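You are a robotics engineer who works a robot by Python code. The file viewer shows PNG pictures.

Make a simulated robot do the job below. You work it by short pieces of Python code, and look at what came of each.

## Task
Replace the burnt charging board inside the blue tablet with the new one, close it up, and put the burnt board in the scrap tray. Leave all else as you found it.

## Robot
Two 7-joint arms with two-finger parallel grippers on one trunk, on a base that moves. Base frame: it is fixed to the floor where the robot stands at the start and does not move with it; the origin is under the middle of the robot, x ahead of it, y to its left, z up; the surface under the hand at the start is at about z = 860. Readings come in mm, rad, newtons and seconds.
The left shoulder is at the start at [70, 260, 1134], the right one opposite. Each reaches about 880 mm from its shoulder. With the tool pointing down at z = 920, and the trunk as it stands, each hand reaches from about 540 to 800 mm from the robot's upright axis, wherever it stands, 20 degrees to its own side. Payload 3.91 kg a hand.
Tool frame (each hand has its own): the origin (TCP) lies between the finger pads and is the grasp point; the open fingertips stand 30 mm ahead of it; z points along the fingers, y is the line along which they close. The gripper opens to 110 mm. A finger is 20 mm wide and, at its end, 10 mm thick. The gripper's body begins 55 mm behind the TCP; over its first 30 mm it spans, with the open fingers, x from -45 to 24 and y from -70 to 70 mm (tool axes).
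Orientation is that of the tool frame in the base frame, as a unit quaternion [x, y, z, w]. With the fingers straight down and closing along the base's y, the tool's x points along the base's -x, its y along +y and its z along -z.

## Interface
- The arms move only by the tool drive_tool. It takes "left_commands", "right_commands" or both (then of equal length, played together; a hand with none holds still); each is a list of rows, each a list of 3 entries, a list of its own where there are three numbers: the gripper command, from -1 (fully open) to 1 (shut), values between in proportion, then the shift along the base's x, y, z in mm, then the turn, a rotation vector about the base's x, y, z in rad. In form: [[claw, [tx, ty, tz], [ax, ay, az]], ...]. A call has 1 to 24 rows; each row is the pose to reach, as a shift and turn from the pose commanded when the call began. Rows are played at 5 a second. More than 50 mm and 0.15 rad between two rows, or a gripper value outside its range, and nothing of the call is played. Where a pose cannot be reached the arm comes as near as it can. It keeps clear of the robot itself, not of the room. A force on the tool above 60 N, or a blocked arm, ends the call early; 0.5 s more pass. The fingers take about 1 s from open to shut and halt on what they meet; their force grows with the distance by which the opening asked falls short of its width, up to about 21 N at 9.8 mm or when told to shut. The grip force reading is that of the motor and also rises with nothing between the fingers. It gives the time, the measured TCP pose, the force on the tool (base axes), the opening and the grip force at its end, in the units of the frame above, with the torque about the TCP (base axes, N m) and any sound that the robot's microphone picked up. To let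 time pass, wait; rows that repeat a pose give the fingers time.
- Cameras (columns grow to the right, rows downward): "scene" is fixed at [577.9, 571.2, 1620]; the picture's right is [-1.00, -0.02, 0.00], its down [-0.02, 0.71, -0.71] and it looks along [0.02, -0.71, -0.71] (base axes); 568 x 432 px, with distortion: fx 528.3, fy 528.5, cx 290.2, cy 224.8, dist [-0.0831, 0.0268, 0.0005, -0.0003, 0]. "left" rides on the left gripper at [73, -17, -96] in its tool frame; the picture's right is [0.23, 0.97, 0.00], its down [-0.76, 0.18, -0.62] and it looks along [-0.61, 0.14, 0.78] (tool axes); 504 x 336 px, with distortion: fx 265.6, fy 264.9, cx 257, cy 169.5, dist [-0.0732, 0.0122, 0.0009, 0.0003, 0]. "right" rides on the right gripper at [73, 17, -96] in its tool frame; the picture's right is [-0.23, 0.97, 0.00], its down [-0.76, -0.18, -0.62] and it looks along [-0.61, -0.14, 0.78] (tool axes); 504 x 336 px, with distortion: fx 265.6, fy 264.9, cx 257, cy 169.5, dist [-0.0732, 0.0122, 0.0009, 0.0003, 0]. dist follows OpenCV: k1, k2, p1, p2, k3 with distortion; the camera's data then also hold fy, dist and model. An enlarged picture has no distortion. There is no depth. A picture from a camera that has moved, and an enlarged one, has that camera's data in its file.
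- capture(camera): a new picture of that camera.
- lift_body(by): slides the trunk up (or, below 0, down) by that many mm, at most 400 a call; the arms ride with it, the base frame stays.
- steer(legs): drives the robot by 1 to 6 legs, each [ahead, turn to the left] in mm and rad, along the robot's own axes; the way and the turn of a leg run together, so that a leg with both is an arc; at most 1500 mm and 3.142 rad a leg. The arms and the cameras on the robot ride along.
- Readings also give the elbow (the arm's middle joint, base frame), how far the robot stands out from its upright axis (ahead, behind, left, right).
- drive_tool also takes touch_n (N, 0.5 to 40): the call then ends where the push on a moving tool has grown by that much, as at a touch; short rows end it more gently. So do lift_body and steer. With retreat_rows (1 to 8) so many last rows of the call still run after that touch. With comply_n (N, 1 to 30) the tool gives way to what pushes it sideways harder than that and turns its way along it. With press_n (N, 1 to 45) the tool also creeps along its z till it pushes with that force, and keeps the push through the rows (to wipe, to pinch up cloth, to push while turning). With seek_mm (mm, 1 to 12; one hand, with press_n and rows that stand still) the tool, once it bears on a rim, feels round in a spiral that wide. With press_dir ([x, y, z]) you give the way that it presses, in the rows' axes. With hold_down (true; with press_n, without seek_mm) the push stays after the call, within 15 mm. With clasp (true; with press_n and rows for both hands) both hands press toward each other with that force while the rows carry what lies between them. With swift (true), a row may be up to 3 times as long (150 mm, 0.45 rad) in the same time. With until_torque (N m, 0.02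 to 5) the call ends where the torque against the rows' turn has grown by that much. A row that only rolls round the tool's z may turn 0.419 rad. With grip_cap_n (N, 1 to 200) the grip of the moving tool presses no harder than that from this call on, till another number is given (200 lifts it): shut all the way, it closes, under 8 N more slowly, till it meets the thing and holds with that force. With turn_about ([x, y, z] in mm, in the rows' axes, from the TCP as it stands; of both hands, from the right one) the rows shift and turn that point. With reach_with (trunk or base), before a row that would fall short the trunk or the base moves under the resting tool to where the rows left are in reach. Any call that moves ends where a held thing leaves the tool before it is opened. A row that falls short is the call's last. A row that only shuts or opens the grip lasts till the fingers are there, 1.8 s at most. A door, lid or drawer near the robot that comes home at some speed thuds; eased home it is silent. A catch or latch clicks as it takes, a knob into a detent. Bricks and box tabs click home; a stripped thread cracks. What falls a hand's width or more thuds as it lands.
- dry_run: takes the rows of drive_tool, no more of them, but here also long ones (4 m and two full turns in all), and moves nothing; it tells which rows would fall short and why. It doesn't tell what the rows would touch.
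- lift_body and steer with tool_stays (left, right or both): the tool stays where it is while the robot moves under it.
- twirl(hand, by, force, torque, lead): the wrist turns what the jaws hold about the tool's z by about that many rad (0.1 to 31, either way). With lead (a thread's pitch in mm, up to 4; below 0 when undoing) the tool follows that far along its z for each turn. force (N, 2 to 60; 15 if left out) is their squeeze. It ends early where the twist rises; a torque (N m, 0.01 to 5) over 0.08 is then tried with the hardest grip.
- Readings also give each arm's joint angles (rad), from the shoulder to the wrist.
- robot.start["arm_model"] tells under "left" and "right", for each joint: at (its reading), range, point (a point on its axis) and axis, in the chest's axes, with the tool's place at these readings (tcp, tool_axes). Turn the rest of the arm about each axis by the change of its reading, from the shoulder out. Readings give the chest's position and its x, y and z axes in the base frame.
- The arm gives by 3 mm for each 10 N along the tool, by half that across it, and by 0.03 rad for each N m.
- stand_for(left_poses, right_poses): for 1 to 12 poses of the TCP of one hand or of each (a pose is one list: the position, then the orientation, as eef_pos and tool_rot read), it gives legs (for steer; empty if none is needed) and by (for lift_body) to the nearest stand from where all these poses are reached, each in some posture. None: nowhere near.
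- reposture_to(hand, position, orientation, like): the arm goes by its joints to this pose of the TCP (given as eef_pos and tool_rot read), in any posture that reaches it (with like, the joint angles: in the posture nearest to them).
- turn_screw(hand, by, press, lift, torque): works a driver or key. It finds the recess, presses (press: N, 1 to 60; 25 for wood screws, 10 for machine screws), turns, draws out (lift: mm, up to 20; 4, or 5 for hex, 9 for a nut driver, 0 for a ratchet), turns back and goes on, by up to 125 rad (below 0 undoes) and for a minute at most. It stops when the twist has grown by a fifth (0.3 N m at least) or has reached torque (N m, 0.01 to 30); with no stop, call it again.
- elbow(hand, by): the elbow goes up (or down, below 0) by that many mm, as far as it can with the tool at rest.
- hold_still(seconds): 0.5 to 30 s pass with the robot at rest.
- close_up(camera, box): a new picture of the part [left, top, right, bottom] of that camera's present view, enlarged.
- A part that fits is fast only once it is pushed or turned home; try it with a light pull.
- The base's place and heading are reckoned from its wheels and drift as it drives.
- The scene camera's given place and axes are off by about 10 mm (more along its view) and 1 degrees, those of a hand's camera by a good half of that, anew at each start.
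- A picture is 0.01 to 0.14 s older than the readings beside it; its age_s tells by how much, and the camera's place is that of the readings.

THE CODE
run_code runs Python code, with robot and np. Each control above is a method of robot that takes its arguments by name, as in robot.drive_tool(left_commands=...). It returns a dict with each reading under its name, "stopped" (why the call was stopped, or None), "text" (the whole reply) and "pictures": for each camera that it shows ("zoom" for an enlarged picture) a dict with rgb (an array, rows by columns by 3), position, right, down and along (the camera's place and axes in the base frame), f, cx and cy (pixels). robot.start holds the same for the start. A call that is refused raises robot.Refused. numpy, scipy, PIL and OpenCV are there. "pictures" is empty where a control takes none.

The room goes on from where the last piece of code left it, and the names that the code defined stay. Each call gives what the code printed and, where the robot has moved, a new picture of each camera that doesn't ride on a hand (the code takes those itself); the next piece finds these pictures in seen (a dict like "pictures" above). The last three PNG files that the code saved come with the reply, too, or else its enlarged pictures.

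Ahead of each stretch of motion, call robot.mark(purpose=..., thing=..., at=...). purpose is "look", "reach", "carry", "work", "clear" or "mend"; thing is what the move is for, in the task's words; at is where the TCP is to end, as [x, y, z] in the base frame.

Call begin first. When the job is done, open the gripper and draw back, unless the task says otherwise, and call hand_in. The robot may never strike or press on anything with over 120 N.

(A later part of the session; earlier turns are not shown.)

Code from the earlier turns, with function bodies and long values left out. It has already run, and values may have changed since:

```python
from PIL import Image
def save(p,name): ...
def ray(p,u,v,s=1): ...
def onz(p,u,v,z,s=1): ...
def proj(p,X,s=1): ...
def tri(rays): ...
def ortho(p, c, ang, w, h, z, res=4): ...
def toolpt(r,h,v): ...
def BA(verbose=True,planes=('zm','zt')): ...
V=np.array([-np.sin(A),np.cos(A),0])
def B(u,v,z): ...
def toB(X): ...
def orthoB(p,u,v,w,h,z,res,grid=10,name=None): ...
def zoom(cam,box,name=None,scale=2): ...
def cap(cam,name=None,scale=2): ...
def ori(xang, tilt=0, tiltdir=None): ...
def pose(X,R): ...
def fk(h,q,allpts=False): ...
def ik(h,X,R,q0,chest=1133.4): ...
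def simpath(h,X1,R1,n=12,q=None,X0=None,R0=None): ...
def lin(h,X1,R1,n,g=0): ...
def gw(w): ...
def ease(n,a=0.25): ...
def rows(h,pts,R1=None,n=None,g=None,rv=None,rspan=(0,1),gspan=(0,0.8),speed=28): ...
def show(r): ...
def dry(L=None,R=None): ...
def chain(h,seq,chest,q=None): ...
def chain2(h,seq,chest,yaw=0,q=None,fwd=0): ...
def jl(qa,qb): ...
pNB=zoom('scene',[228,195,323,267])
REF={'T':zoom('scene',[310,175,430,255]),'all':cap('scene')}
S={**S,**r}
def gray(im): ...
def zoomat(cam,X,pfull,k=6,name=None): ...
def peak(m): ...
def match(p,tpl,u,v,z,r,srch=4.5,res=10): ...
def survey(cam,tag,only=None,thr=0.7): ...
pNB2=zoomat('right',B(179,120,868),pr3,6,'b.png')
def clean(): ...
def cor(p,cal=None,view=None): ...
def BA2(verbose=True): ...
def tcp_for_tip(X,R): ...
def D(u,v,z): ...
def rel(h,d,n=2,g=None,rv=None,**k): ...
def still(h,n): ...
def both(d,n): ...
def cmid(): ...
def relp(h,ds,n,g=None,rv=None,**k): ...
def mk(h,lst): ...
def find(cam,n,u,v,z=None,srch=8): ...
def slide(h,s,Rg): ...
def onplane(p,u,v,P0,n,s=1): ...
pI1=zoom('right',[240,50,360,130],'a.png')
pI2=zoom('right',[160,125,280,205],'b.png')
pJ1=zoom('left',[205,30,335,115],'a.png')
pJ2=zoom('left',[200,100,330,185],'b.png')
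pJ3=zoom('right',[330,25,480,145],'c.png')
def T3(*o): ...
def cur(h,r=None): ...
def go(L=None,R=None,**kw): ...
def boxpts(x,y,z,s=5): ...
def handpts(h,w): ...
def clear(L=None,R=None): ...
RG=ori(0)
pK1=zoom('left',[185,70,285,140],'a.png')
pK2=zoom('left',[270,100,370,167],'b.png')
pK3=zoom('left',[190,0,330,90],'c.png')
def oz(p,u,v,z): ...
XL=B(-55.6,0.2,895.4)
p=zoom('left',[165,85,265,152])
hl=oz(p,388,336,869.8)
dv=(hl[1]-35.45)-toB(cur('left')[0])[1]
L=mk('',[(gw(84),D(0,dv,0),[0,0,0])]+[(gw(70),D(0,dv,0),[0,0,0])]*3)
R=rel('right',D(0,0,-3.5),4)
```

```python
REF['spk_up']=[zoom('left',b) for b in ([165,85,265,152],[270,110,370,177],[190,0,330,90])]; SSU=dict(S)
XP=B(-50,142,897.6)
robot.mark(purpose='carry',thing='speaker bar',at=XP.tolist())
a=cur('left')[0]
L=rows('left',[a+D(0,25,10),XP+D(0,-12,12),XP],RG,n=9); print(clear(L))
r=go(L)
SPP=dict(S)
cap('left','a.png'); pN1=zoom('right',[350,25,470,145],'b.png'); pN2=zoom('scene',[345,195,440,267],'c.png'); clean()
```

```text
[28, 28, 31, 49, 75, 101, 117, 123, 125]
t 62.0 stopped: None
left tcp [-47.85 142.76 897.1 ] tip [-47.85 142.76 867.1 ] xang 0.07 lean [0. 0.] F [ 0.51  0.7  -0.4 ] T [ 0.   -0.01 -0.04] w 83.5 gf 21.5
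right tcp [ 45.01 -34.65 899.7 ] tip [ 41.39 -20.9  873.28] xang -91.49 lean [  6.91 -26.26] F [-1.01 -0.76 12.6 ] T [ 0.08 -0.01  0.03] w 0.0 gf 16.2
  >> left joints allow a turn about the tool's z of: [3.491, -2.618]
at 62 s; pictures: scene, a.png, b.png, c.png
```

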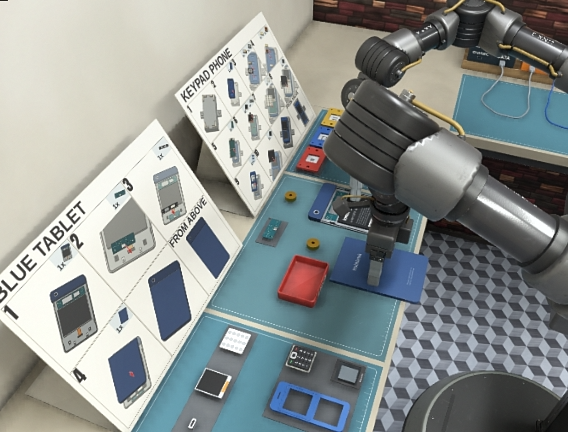

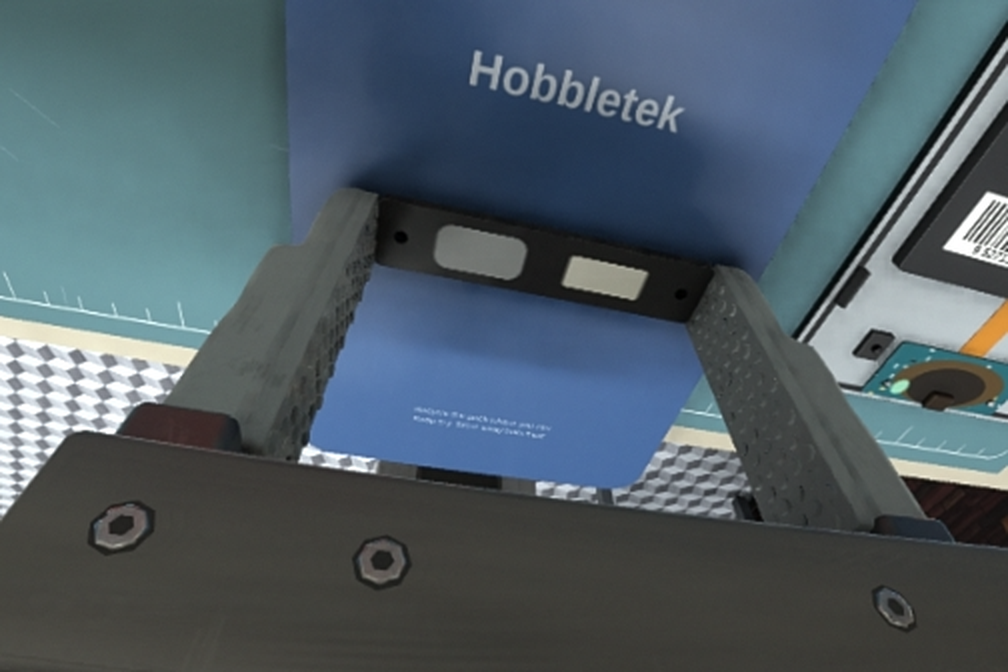

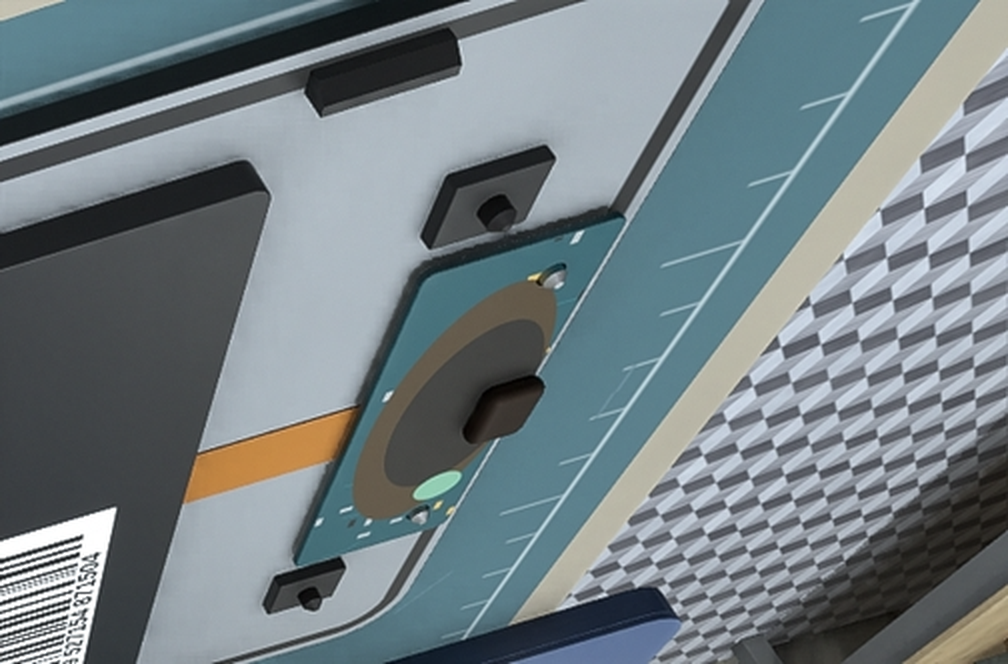

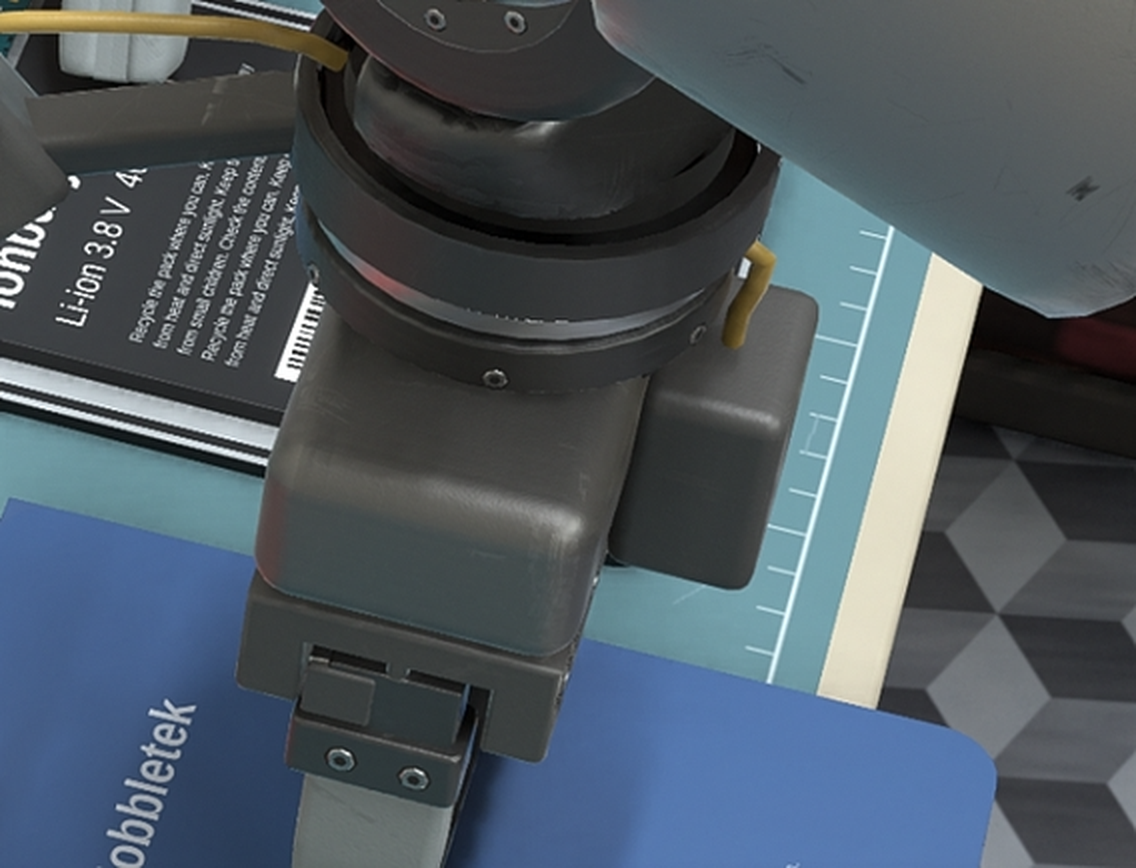

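```python
robot.mark(purpose='clear',thing='speaker bar',at=(cur('left')[0]+[0,0,15]).tolist())
go(mk('',[(gw(92),D(0,0,0),[0,0,0])]),quiet=True)
XB=B(-72.5,0,906)
robot.mark(purpose='reach',thing='burnt charging board',at=B(-72.5,0,894).tolist())
a=cur('left')[0]
L=rows('left',[a+D(0,-2,15),a+D(-10,-70,20),XB],RG,n=9,g=gw(64),gspan=(0.3,0.85)); print(clear(L))
r=go(L)
cap('left','a.png'); pO1=zoom('left',[185,75,285,142],'b.png'); pO2=zoom('left',[270,90,370,157],'c.png'); clean()
```

```text
[115, 113, 104, 86, 61, 45, 39, 32, 28]
t 65.0 stopped: None
left tcp [-72.56  -1.21 906.5 ] tip [-72.56  -1.21 876.5 ] xang 0.07 lean [0. 0.] F [-0.47  0.16 -0.7 ] T [-0.01 -0.   -0.01] w 64.4 gf 0.1
right tcp [ 45.01 -34.65 899.7 ] tip [ 41.42 -20.89 873.28] xang -91.77 lean [  6.85 -26.28] F [-1.67 -1.3  13.1 ] T [ 0.05 -0.02  0.01] w 0.0 gf 16.9
  >> left joints allow a turn about the tool's z of: [2.443, -2.618]
at 65 s; pictures: scene, a.png, b.png, c.png
```

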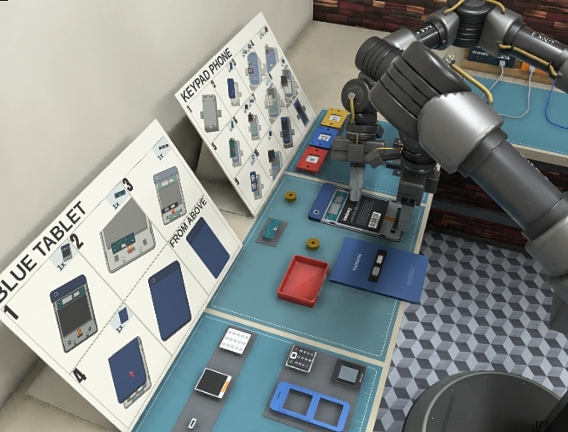

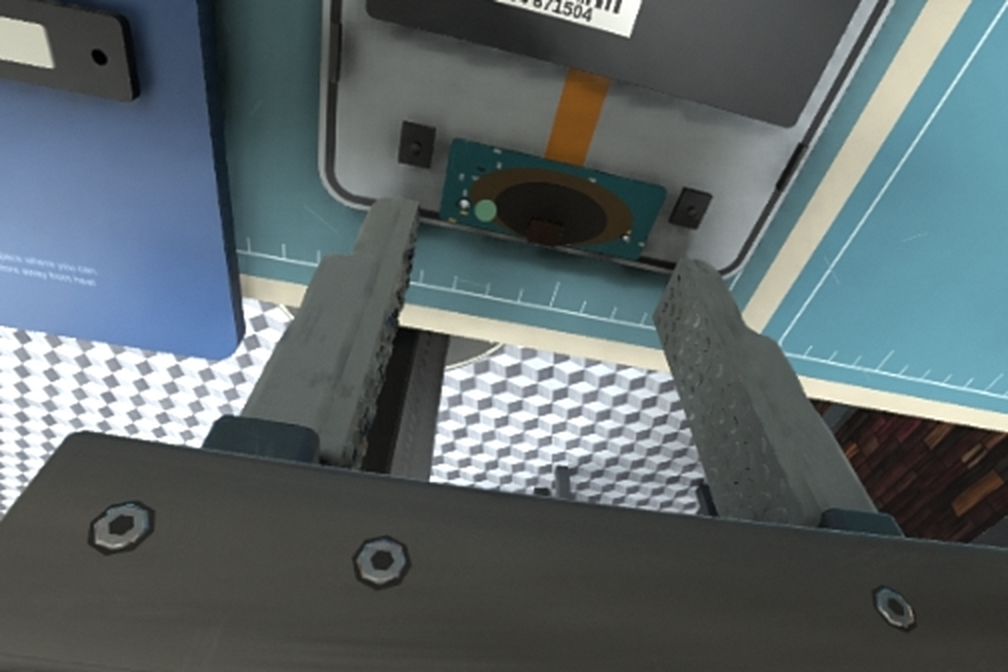

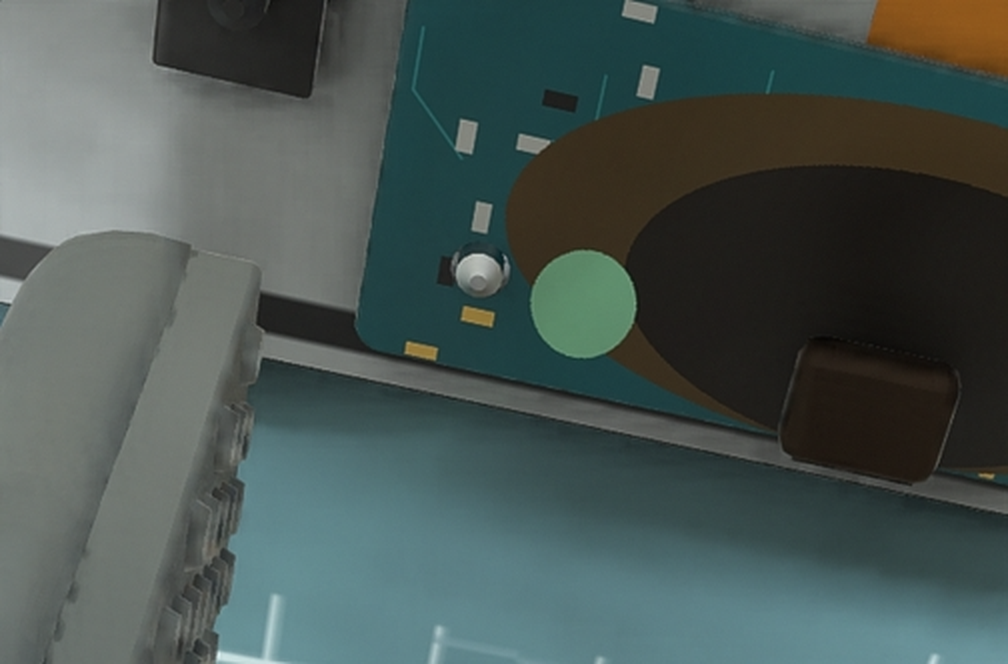

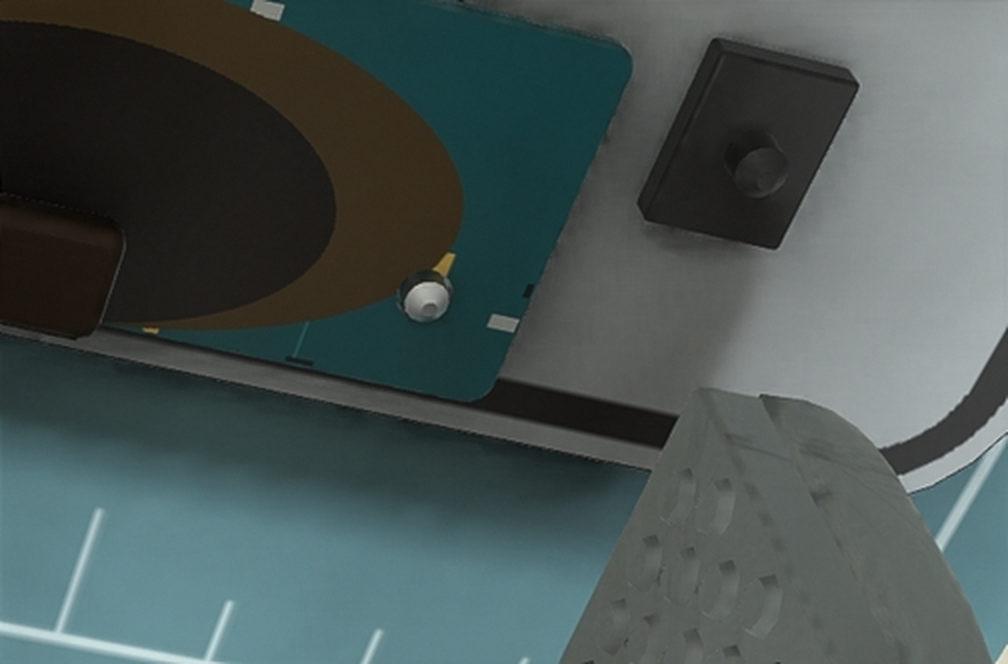

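```python
def intool(p,u,v,zt,r=None,h='left',s=2):
    X,R=cur(h,r or S); o,d=ray(cor(p),u,v,s); o=R.inv().apply(o-X); d=R.inv().apply(d); return o+d*(zt-o[2])/d[2]
print('finger corners',intool(pO1,263,265,30),intool(pO2,698,385,30))
for z in (865.5,866.3):
    print(z,'post',oz(pO1,310,98,z),oz(pO2,646,222,z),'holes',oz(pO1,480,267,z),oz(pO2,426,294,z),'ends',oz(pO1,369,220,z),oz(pO2,556,245,z),'edges',oz(pO1,600,395,z),oz(pO2,400,387,z),oz(pO2,560,31,z))
X,R=cur('left'); print(R.inv().apply(cor(pO1)['position']-X))
```

```text
finger corners [  9.28 -32.73  30.  ] [ 9.38 32.37 30.  ]
865.5 post [-59.3   31.12 865.5 ] [-59.8  -32.02 865.5 ] holes [-66.25  21.34 865.5 ] [-66.53 -22.02 865.5 ] ends [-65.    27.33 865.5 ] [-62.16 -27.82 865.5 ] edges [-72.05  13.79 865.5 ] [-72.37 -22.68 865.5 ] [-50.84 -23.34 865.5 ]
866.3 post [-58.97  31.06 866.3 ] [-59.46 -31.67 866.3 ] holes [-65.88  21.35 866.3 ] [-66.16 -21.73 866.3 ] ends [-64.63  27.31 866.3 ] [-61.81 -27.5  866.3 ] edges [-71.64  13.84 866.3 ] [-71.95 -22.39 866.3 ] [-50.56 -23.04 866.3 ]
[ 65.04 -24.18 -84.56]
at 65 s; pictures: none, as the robot has not moved
```

```python
r=go(rel('left',D(1.1,1.0,-12.7),4))
pP1=zoom('left',[185,75,285,142],'a.png'); pP2=zoom('left',[275,95,375,162],'b.png'); zoom('right',[380,30,470,100],'c.png'); clean()
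```

```text
t 66.1 stopped: None
left tcp [-72.82   0.5  893.8 ] tip [-72.82   0.5  863.8 ] xang 0.07 lean [0. 0.] F [-0.22 -0.28 -0.8 ] T [ 0.01 -0.02 -0.01] w 64.4 gf 0.0
right tcp [ 45.01 -34.65 899.7 ] tip [ 41.42 -20.89 873.28] xang -91.77 lean [  6.85 -26.28] F [-0.76  0.38 12.4 ] T [ 0.05 -0.03 -0.02] w 0.0 gf 16.4
  >> left joints allow a turn about the tool's z of: [2.443, -2.618]
at 66 s; pictures: scene, a.png, b.png, c.png
```

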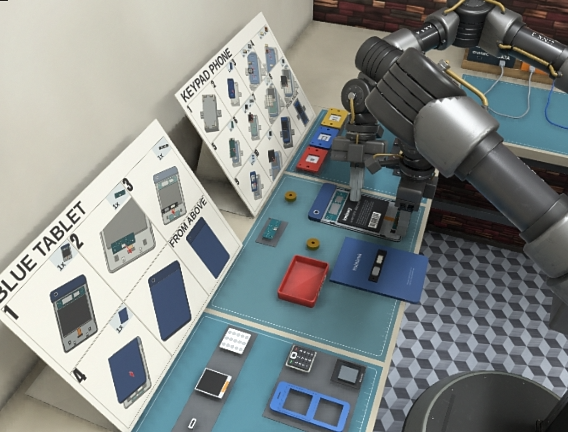

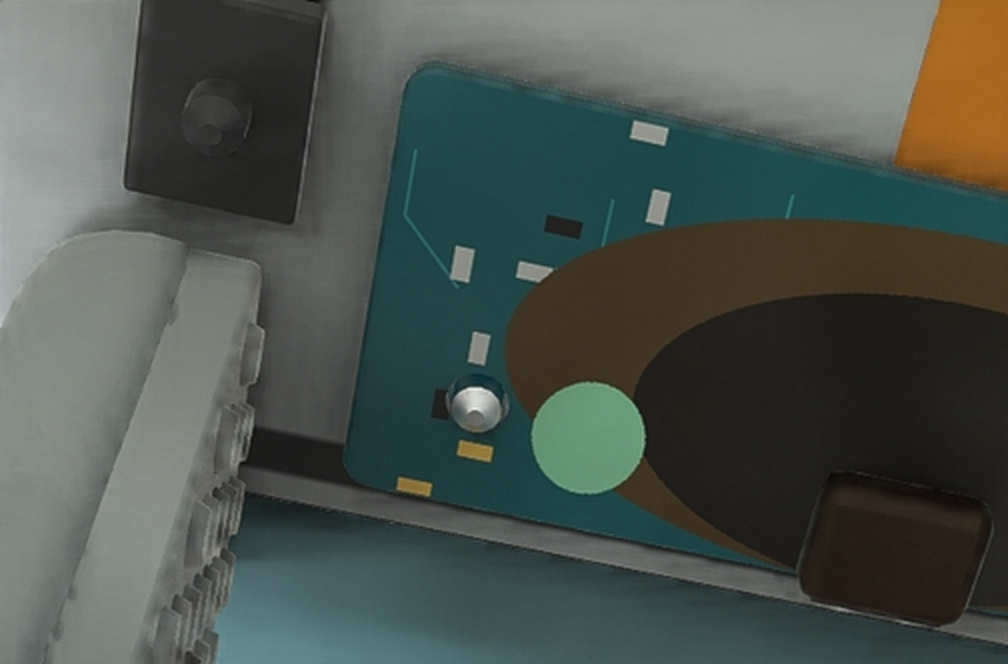

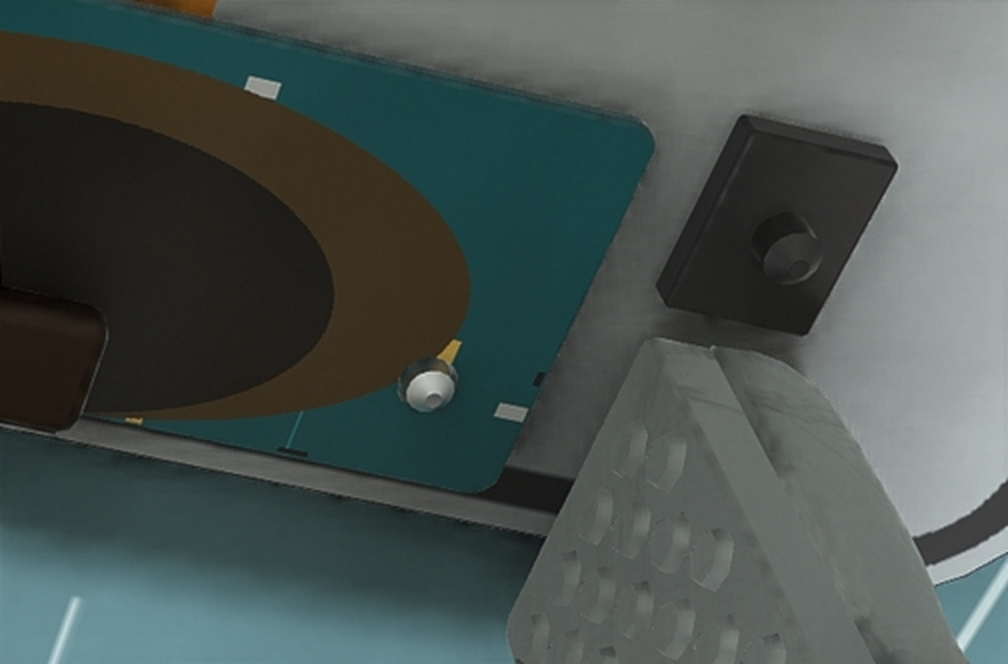

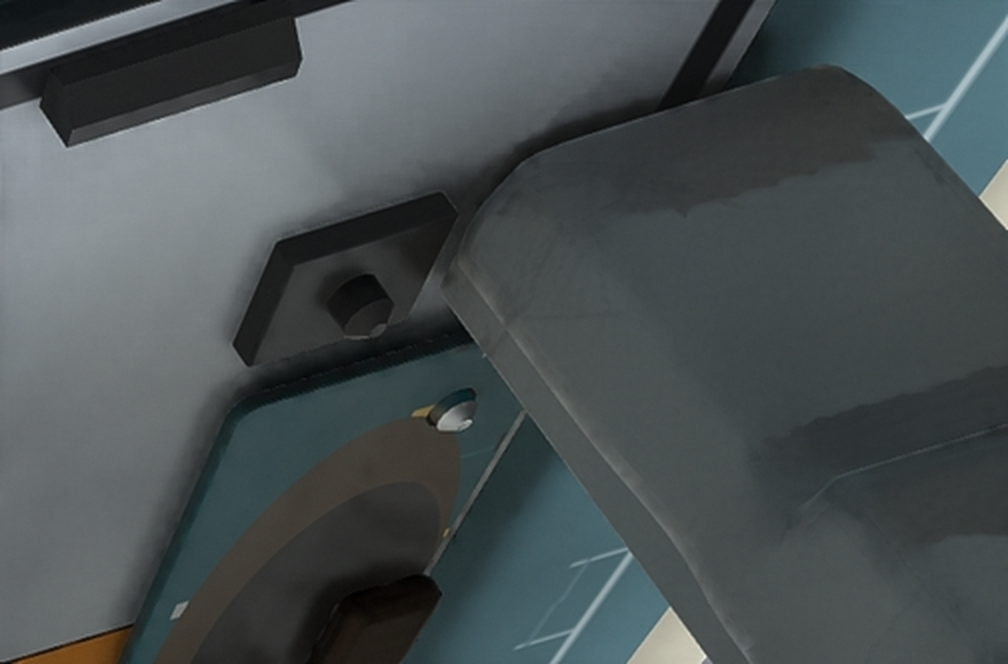

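```python
pP3=zoom('right',[380,30,470,100]); clean()
print('finger',T3((pP2,650,337),(pP3,441,286)))
print('hole R',T3((pP2,428,383),(pP3,451,410)))
print('pin tip',T3((pP2,433,402),(pP3,463,424)))
print('white',T3((pP2,262,87),(pP3,180,610)))
print('post top far inner',T3((pP2,751,133),(pP3,250,366)),'base',T3((pP2,741,114),(pP3,233,344)))
print('post top far outer',T3((pP2,898,165),(pP3,292,264)),'base',T3((pP2,888,147),(pP3,275,242)))
print('spk pin tip',T3((pP2,797,270),(pP3,377,330)))
print(intool(pP1,477,402,28.3),intool(pP2,428,383,28.3))
```

```text
finger (array([-61.67, -31.61, 864.95]), array([0.78, 0.78]))
hole R (array([-66.02, -21.01, 866.26]), array([0.81, 0.81]))
pin tip (array([-66.17, -21.06, 867.64]), array([0.9, 0.9]))
white (array([-52.64,  -7.52, 866.01]), array([0.83, 0.83]))
post top far inner (array([-49.7 , -31.11, 865.99]), array([0.79, 0.79])) base (array([-49.6 , -31.14, 864.05]), array([0.83, 0.83]))
post top far outer (array([-49.65, -38.79, 865.94]), array([0.83, 0.83])) base (array([-49.55, -38.87, 864.11]), array([0.86, 0.86]))
spk pin tip (array([-54.51, -34.84, 869.17]), array([0.86, 0.86]))
[  5.76 -21.39  28.3 ] [ 5.49 22.2  28.3 ]
at 66 s; pictures: 350_zoom.png
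```

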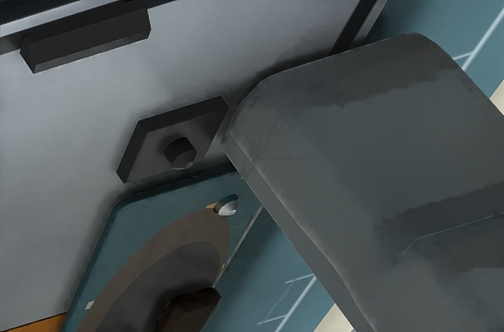

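```python
d=D(0,-0.4,-0.6)
r=go(mk('',[(gw(59),d,[0,0,0])]+[(gw(48),d,[0,0,0])]*3))
BB=([185,75,285,142],[275,95,375,162],[220,0,340,80])
REF['brd_grip']=[zoom('left',b) for b in BB]; SBG=dict(S); REF['brd_grip_r']=zoom('right',[380,30,470,100])
robot.mark(purpose='work',thing='burnt charging board',at=(cur('left')[0]+[0,0,9]).tolist())
r=go(rel('left',D(0,0,9),6))
REF['brd_up']=[zoom('left',b,n) for b,n in zip(BB,('a.png','b.png',None))]; SBU=dict(S)
zoom('right',[360,30,480,130],'c.png'); clean()
```

```text
t 67.4 stopped: None
left tcp [-72.19   0.18 893.7 ] tip [-72.35   0.09 863.7 ] xang 0.19 lean [0.32 0.17] F [-0.66  0.09  0.9 ] T [ 0.   -0.04  0.01] w 55.5 gf 16.0
right tcp [ 45.04 -34.74 899.7 ] tip [ 41.45 -20.98 873.28] xang -91.77 lean [  6.85 -26.28] F [-0.6  -1.04 11.4 ] T [ 0.03 -0.07 -0.01] w 0.0 gf 16.3
  >> left_mean force: [-0.24, 0.18, 0.71]
  >> right_mean force: [-1.74, -0.27, 12.26]
  >> left joints allow a turn about the tool's z of: [2.443, -2.618]
  >> heard: pop
t 68.9 stopped: None
left tcp [-72.95   0.25 902.4 ] tip [-73.1   0.1 872.4] xang 0.19 lean [0.3  0.28] F [-0.41  0.92 -0.9 ] T [-0.01 -0.    0.03] w 55.5 gf 15.0
right tcp [ 45.04 -34.74 899.7 ] tip [ 41.45 -20.98 873.28] xang -91.77 lean [  6.85 -26.28] F [-1.14 -0.7  12.7 ] T [ 0.01 -0.04 -0.01] w 0.0 gf 16.2
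  >> left joints allow a turn about the tool's z of: [2.443, -2.618]
at 69 s; pictures: scene, a.png, b.png, c.png
```

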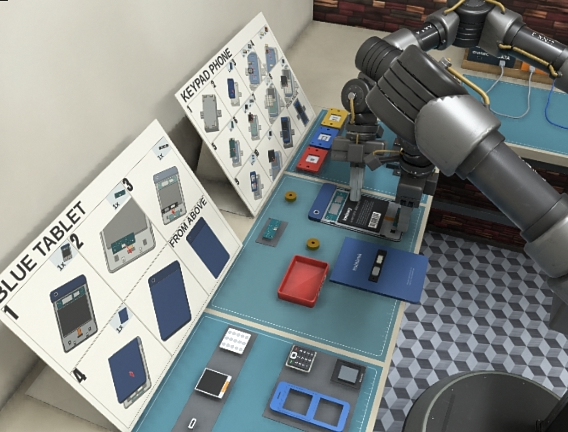

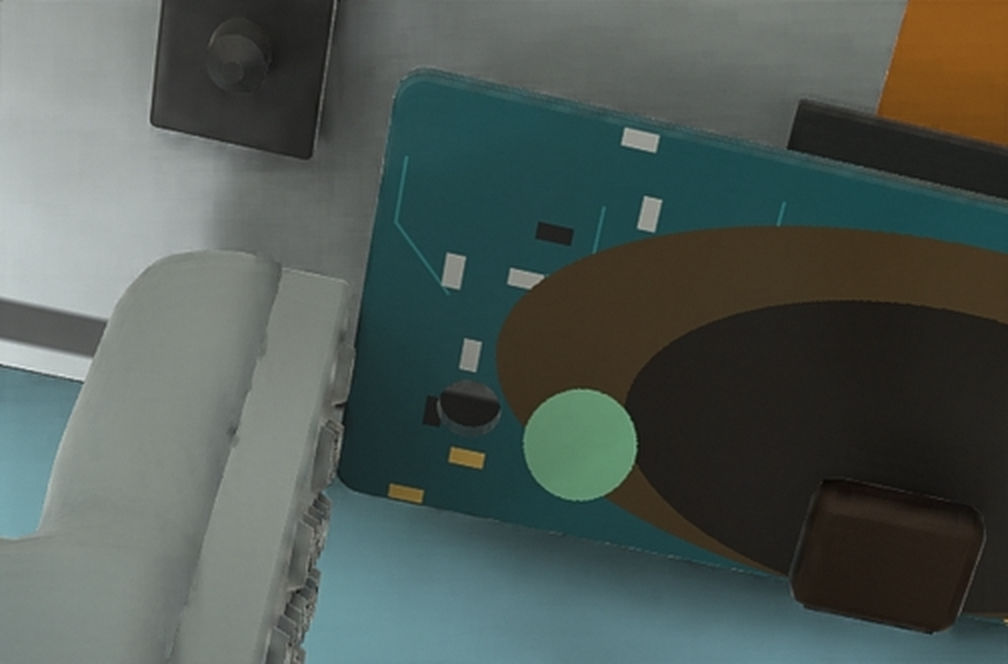

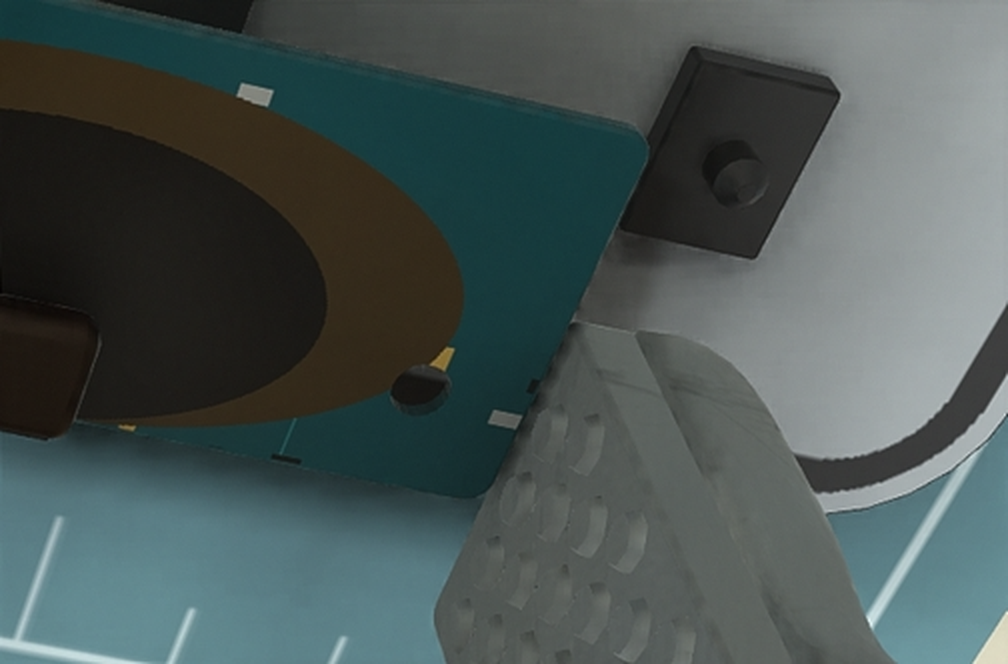

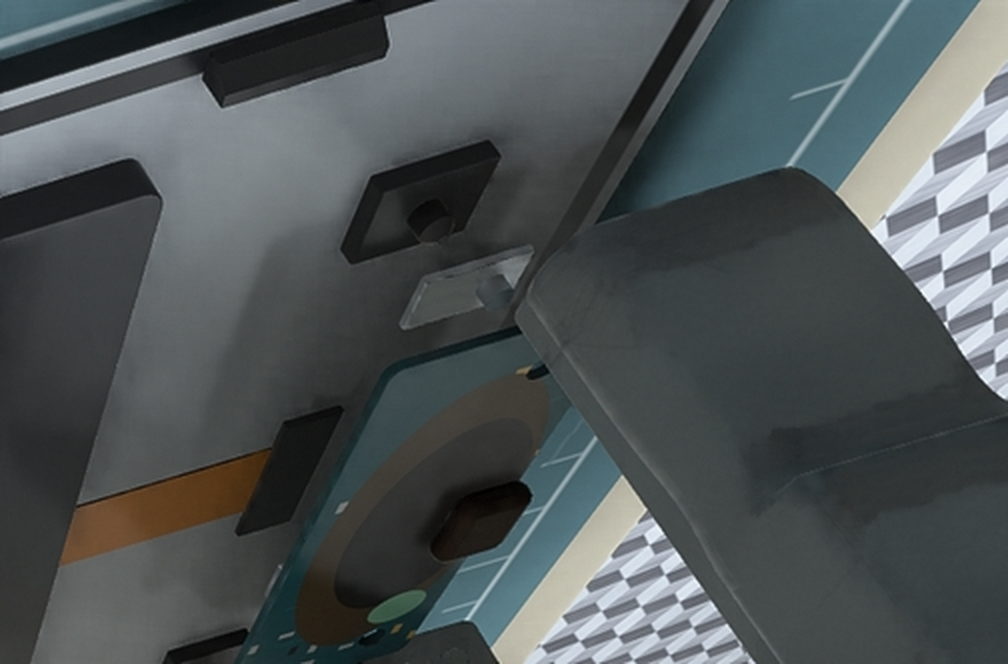

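```python
pTr=zoom('scene',[255,240,350,312],'a.png')
print('NB holes',T3((pNB,505,497),(pNB2,623,435)),T3((pNB,598,326),(pNB2,474,250)))
Image.fromarray(pNB['rgb']).resize((1136,868),Image.LANCZOS).save('b.png')
ps2=cap('scene'); q=cor(ps2)
b=toB(onz(q,243,245,860)); print('sheet BR',b,'top',toB(onplane(ps2,157,119,B(*b),V)))
b=toB(onz(q,254,215,860)); print('sheet2 BL',b,'top',toB(onplane(ps2,176,94,B(*b),V)))
clean()
```

```text
NB holes (array([173.91, 143.08, 869.93]), array([0.58, 0.58])) (array([173.86,  99.02, 870.1 ]), array([0.46, 0.46]))
sheet BR [218.93 176.05 860.  ] top [ 366.7   176.05 1120.86]
sheet2 BL [232.26  87.18 860.  ] top [ 378.76   87.18 1119.2 ]
at 69 s; pictures: a.png, b.png
```

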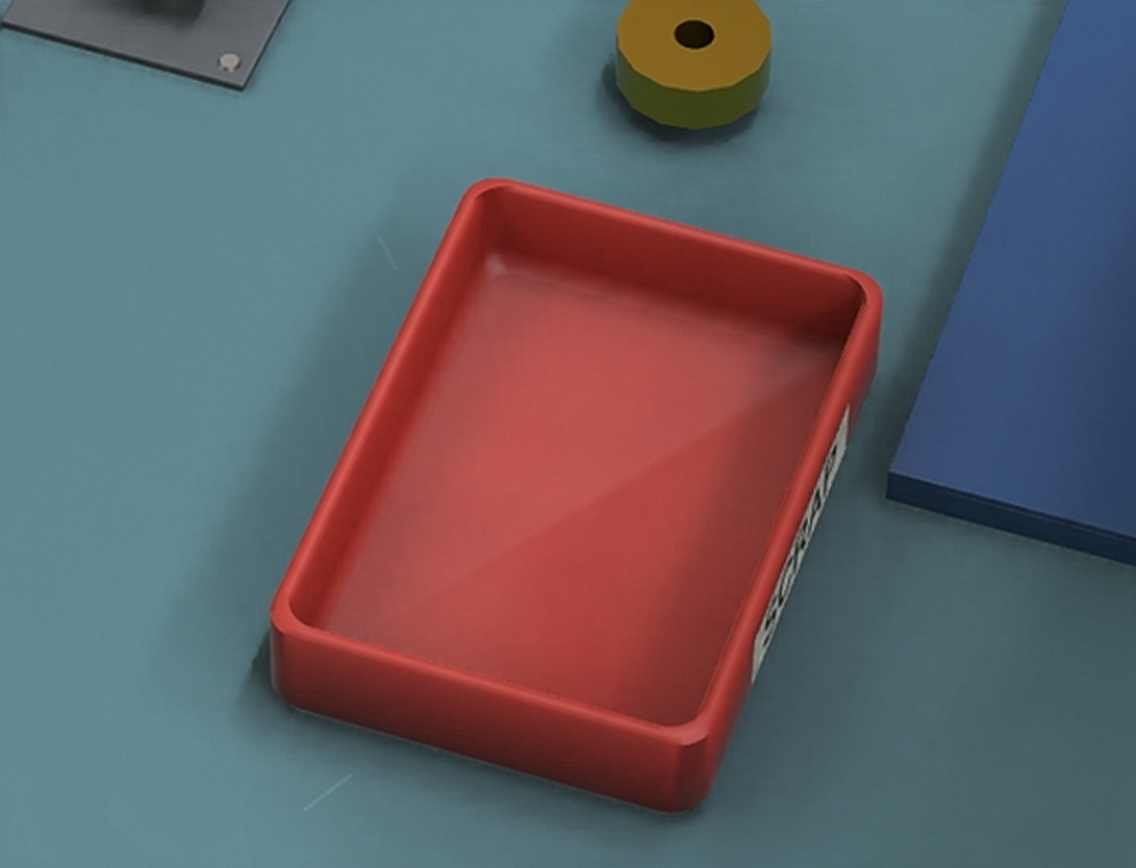

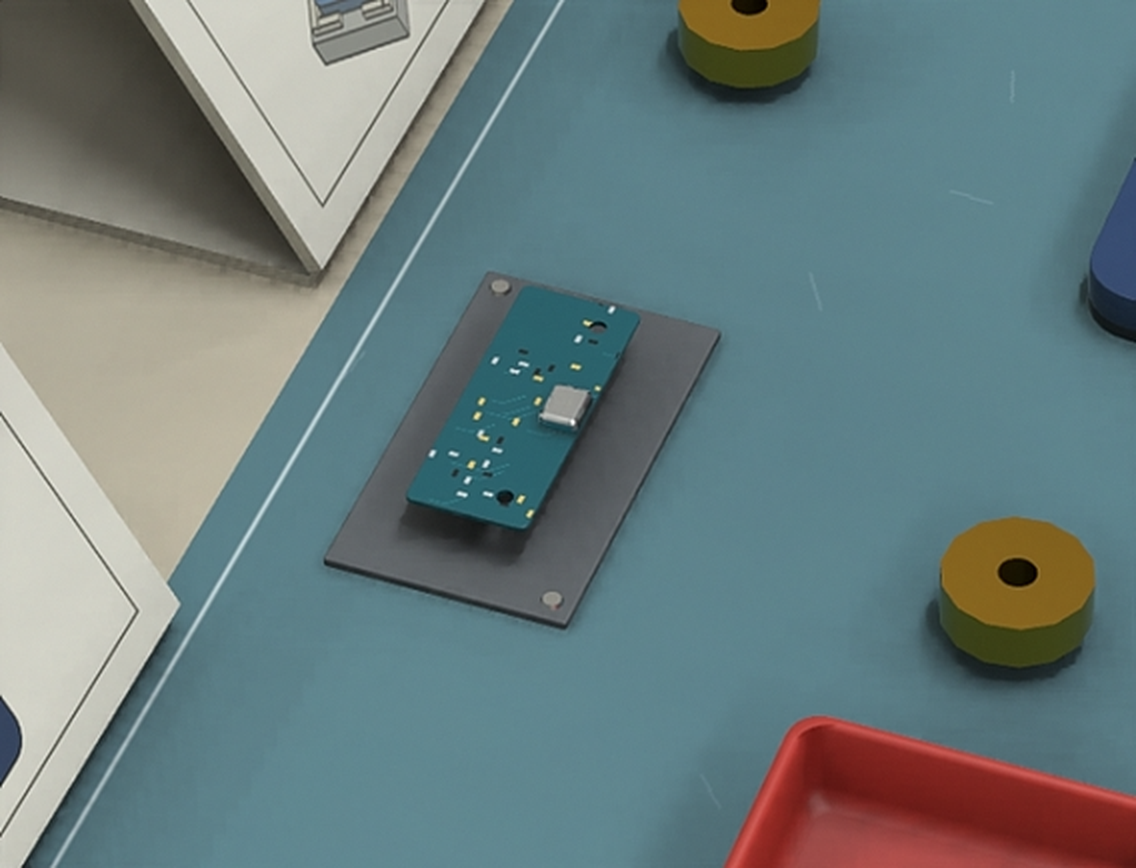

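```python
b1=oz(pTr,480,763,858.8); top=toB(onplane(pTr,480,690,B(*b1),V,2)); print(b1,top)
cs=[oz(pTr,u,v,top[2]) for u,v in ((474,174),(887,277),(703,747),(266,628))]; ct=np.mean(cs,0); print(cs,ct)
XT=B(ct[0]-8,ct[1],893.8)
robot.mark(purpose='carry',thing='burnt charging board',at=XT.tolist())
a=cur('left')[0]
L=rows('left',[a+D(6,40,18),XT+D(-22,-28,31),XT+D(0,0,17),XT],RG,n=14); print(clear(L)); print([np.round(toB(a+r[1])-[0,0,30]).tolist() for r in L])
r=go(L)
cap('left','a.png'); pQ=zoom('right',[370,40,470,130],'b.png'); pQs=zoom('scene',[345,180,440,252],'c.png'); clean()
```

```text
[ 72.98 276.92 858.8 ] [ 73.27 276.92 876.31]
[array([109.06, 178.44, 876.31]), array([ 40.2 , 176.69, 876.31]), array([ 38.79, 275.54, 876.31]), array([107.37, 276.97, 876.31])] [ 73.85 226.91 876.31]
[31, 39, 43, 47, 61, 87, 112, 140, 165, 185, 199, 198, 195, 194]
[[-73.0, 3.0, 874.0], [-73.0, 11.0, 879.0], [-71.0, 25.0, 886.0], [-65.0, 46.0, 891.0], [-52.0, 73.0, 892.0], [-31.0, 103.0, 893.0], [-7.0, 135.0, 894.0], [17.0, 165.0, 895.0], [37.0, 191.0, 895.0], [53.0, 211.0, 893.0], [65.0, 226.0, 884.0], [66.0, 227.0, 874.0], [66.0, 227.0, 867.0], [66.0, 227.0, 864.0]]
t 72.1 stopped: None
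left tcp [ 66.2  228.03 893.4 ] tip [ 66.31 228.11 863.4 ] xang 0.07 lean [-0.21 -0.15] F [-0.32 -0.63  0.8 ] T [-0.01  0.02  0.  ] w 55.5 gf 15.2
right tcp [ 45.01 -34.65 899.7 ] tip [ 41.42 -20.89 873.28] xang -91.77 lean [  6.85 -26.28] F [-1.58 -1.58 12.3 ] T [ 0.03 -0.04 -0.01] w 0.0 gf 16.8
  >> left joints allow a turn about the tool's z of: [2.967, -3.142]
at 72 s; pictures: scene, a.png, b.png, c.png
```

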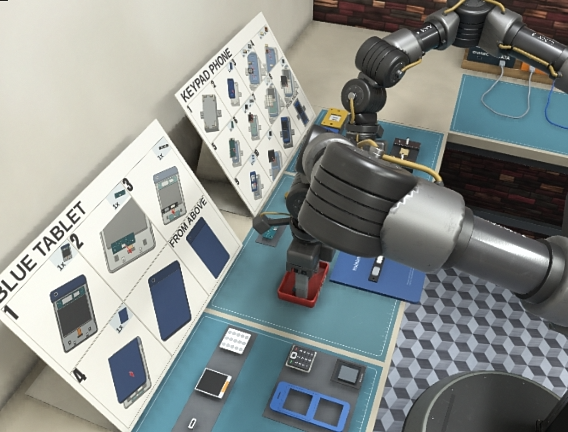

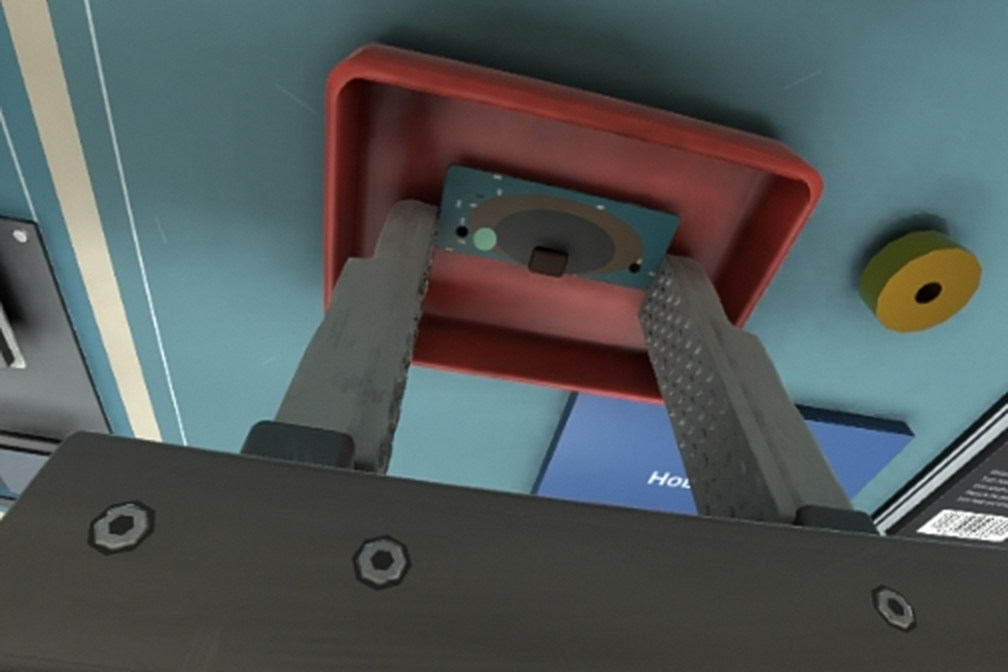

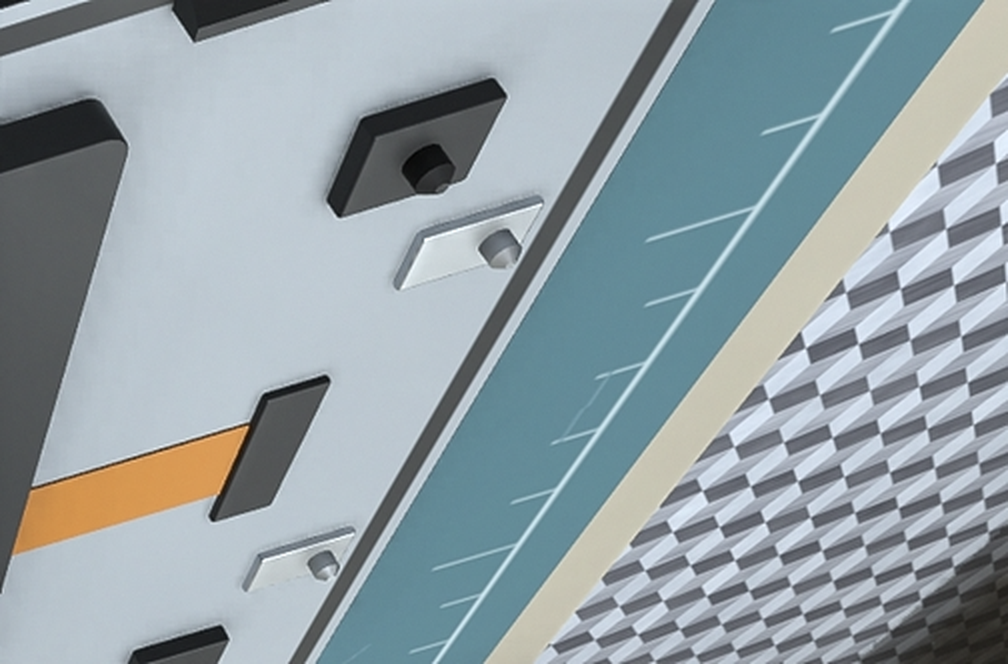

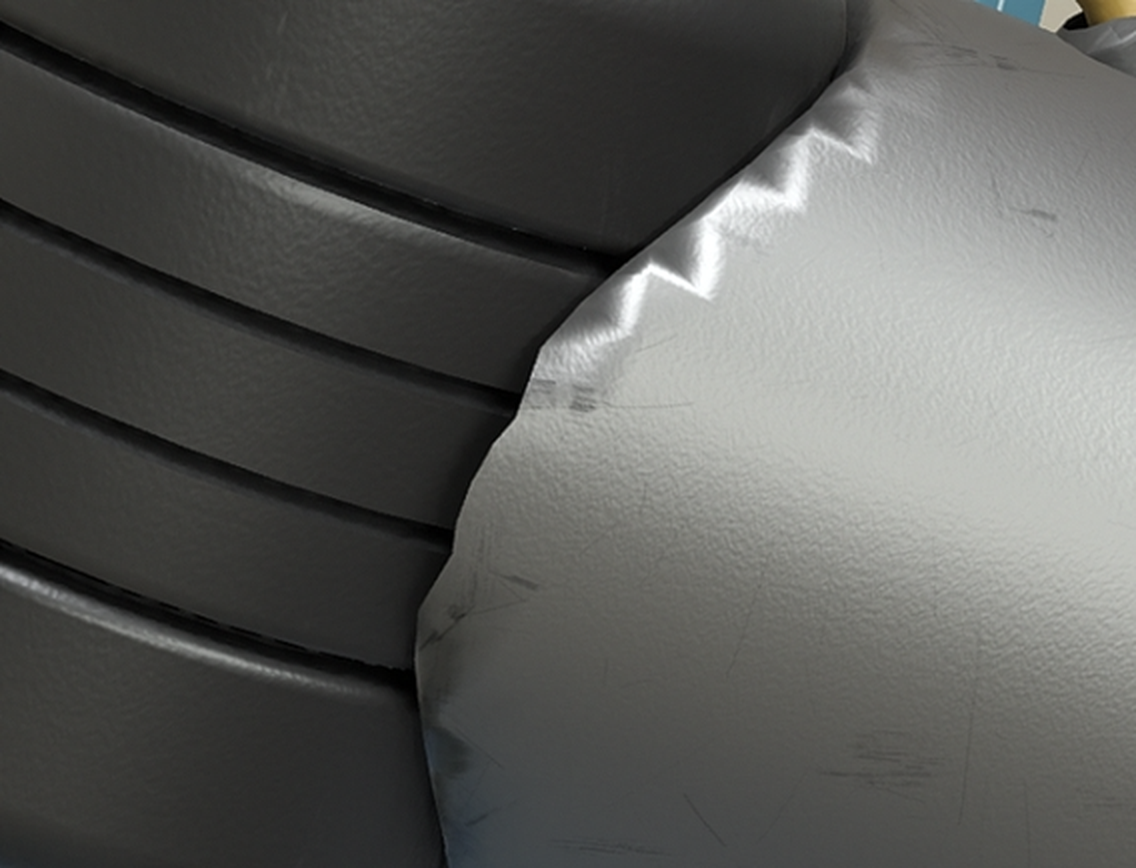

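```python
robot.mark(purpose='clear',thing='burnt charging board',at=(cur('left')[0]+[0,0,25]).tolist())
go(mk('',[(gw(64),D(0,0,0),[0,0,0])]),quiet=True)
XN=B(168.2,121,909)
robot.mark(purpose='reach',thing='new charging board',at=B(168.2,121,898.5).tolist())
a=cur('left')[0]
L=rows('left',[a+D(2,-1,22),a+D(50,-52,32),XN],RG,n=10); dry(L)
r=go(L)
cap('left','a.png'); pS1=zoom('left',[185,65,285,132],'b.png'); pS2=zoom('left',[270,85,370,152],'c.png'); pS3=zoom('right',[100,200,190,250]); clean()
```

```text
every row is in reach
t 75.1 stopped: None
left tcp [166.67 121.5  906.9 ] tip [166.66 121.56 876.9 ] xang 0.19 lean [ 0.02 -0.11] F [-0.63  0.32 -0.2 ] T [-0.02  0.03 -0.02] w 63.4 gf 0.1
right tcp [ 45.04 -34.74 899.7 ] tip [ 41.45 -20.98 873.28] xang -91.77 lean [  6.85 -26.28] F [-1.58  0.31 13.3 ] T [ 0.04 -0.03 -0.03] w 0.0 gf 16.7
  >> left joints allow a turn about the tool's z of: [2.793, -3.665]
at 75 s; pictures: scene, a.png, b.png, c.png
```

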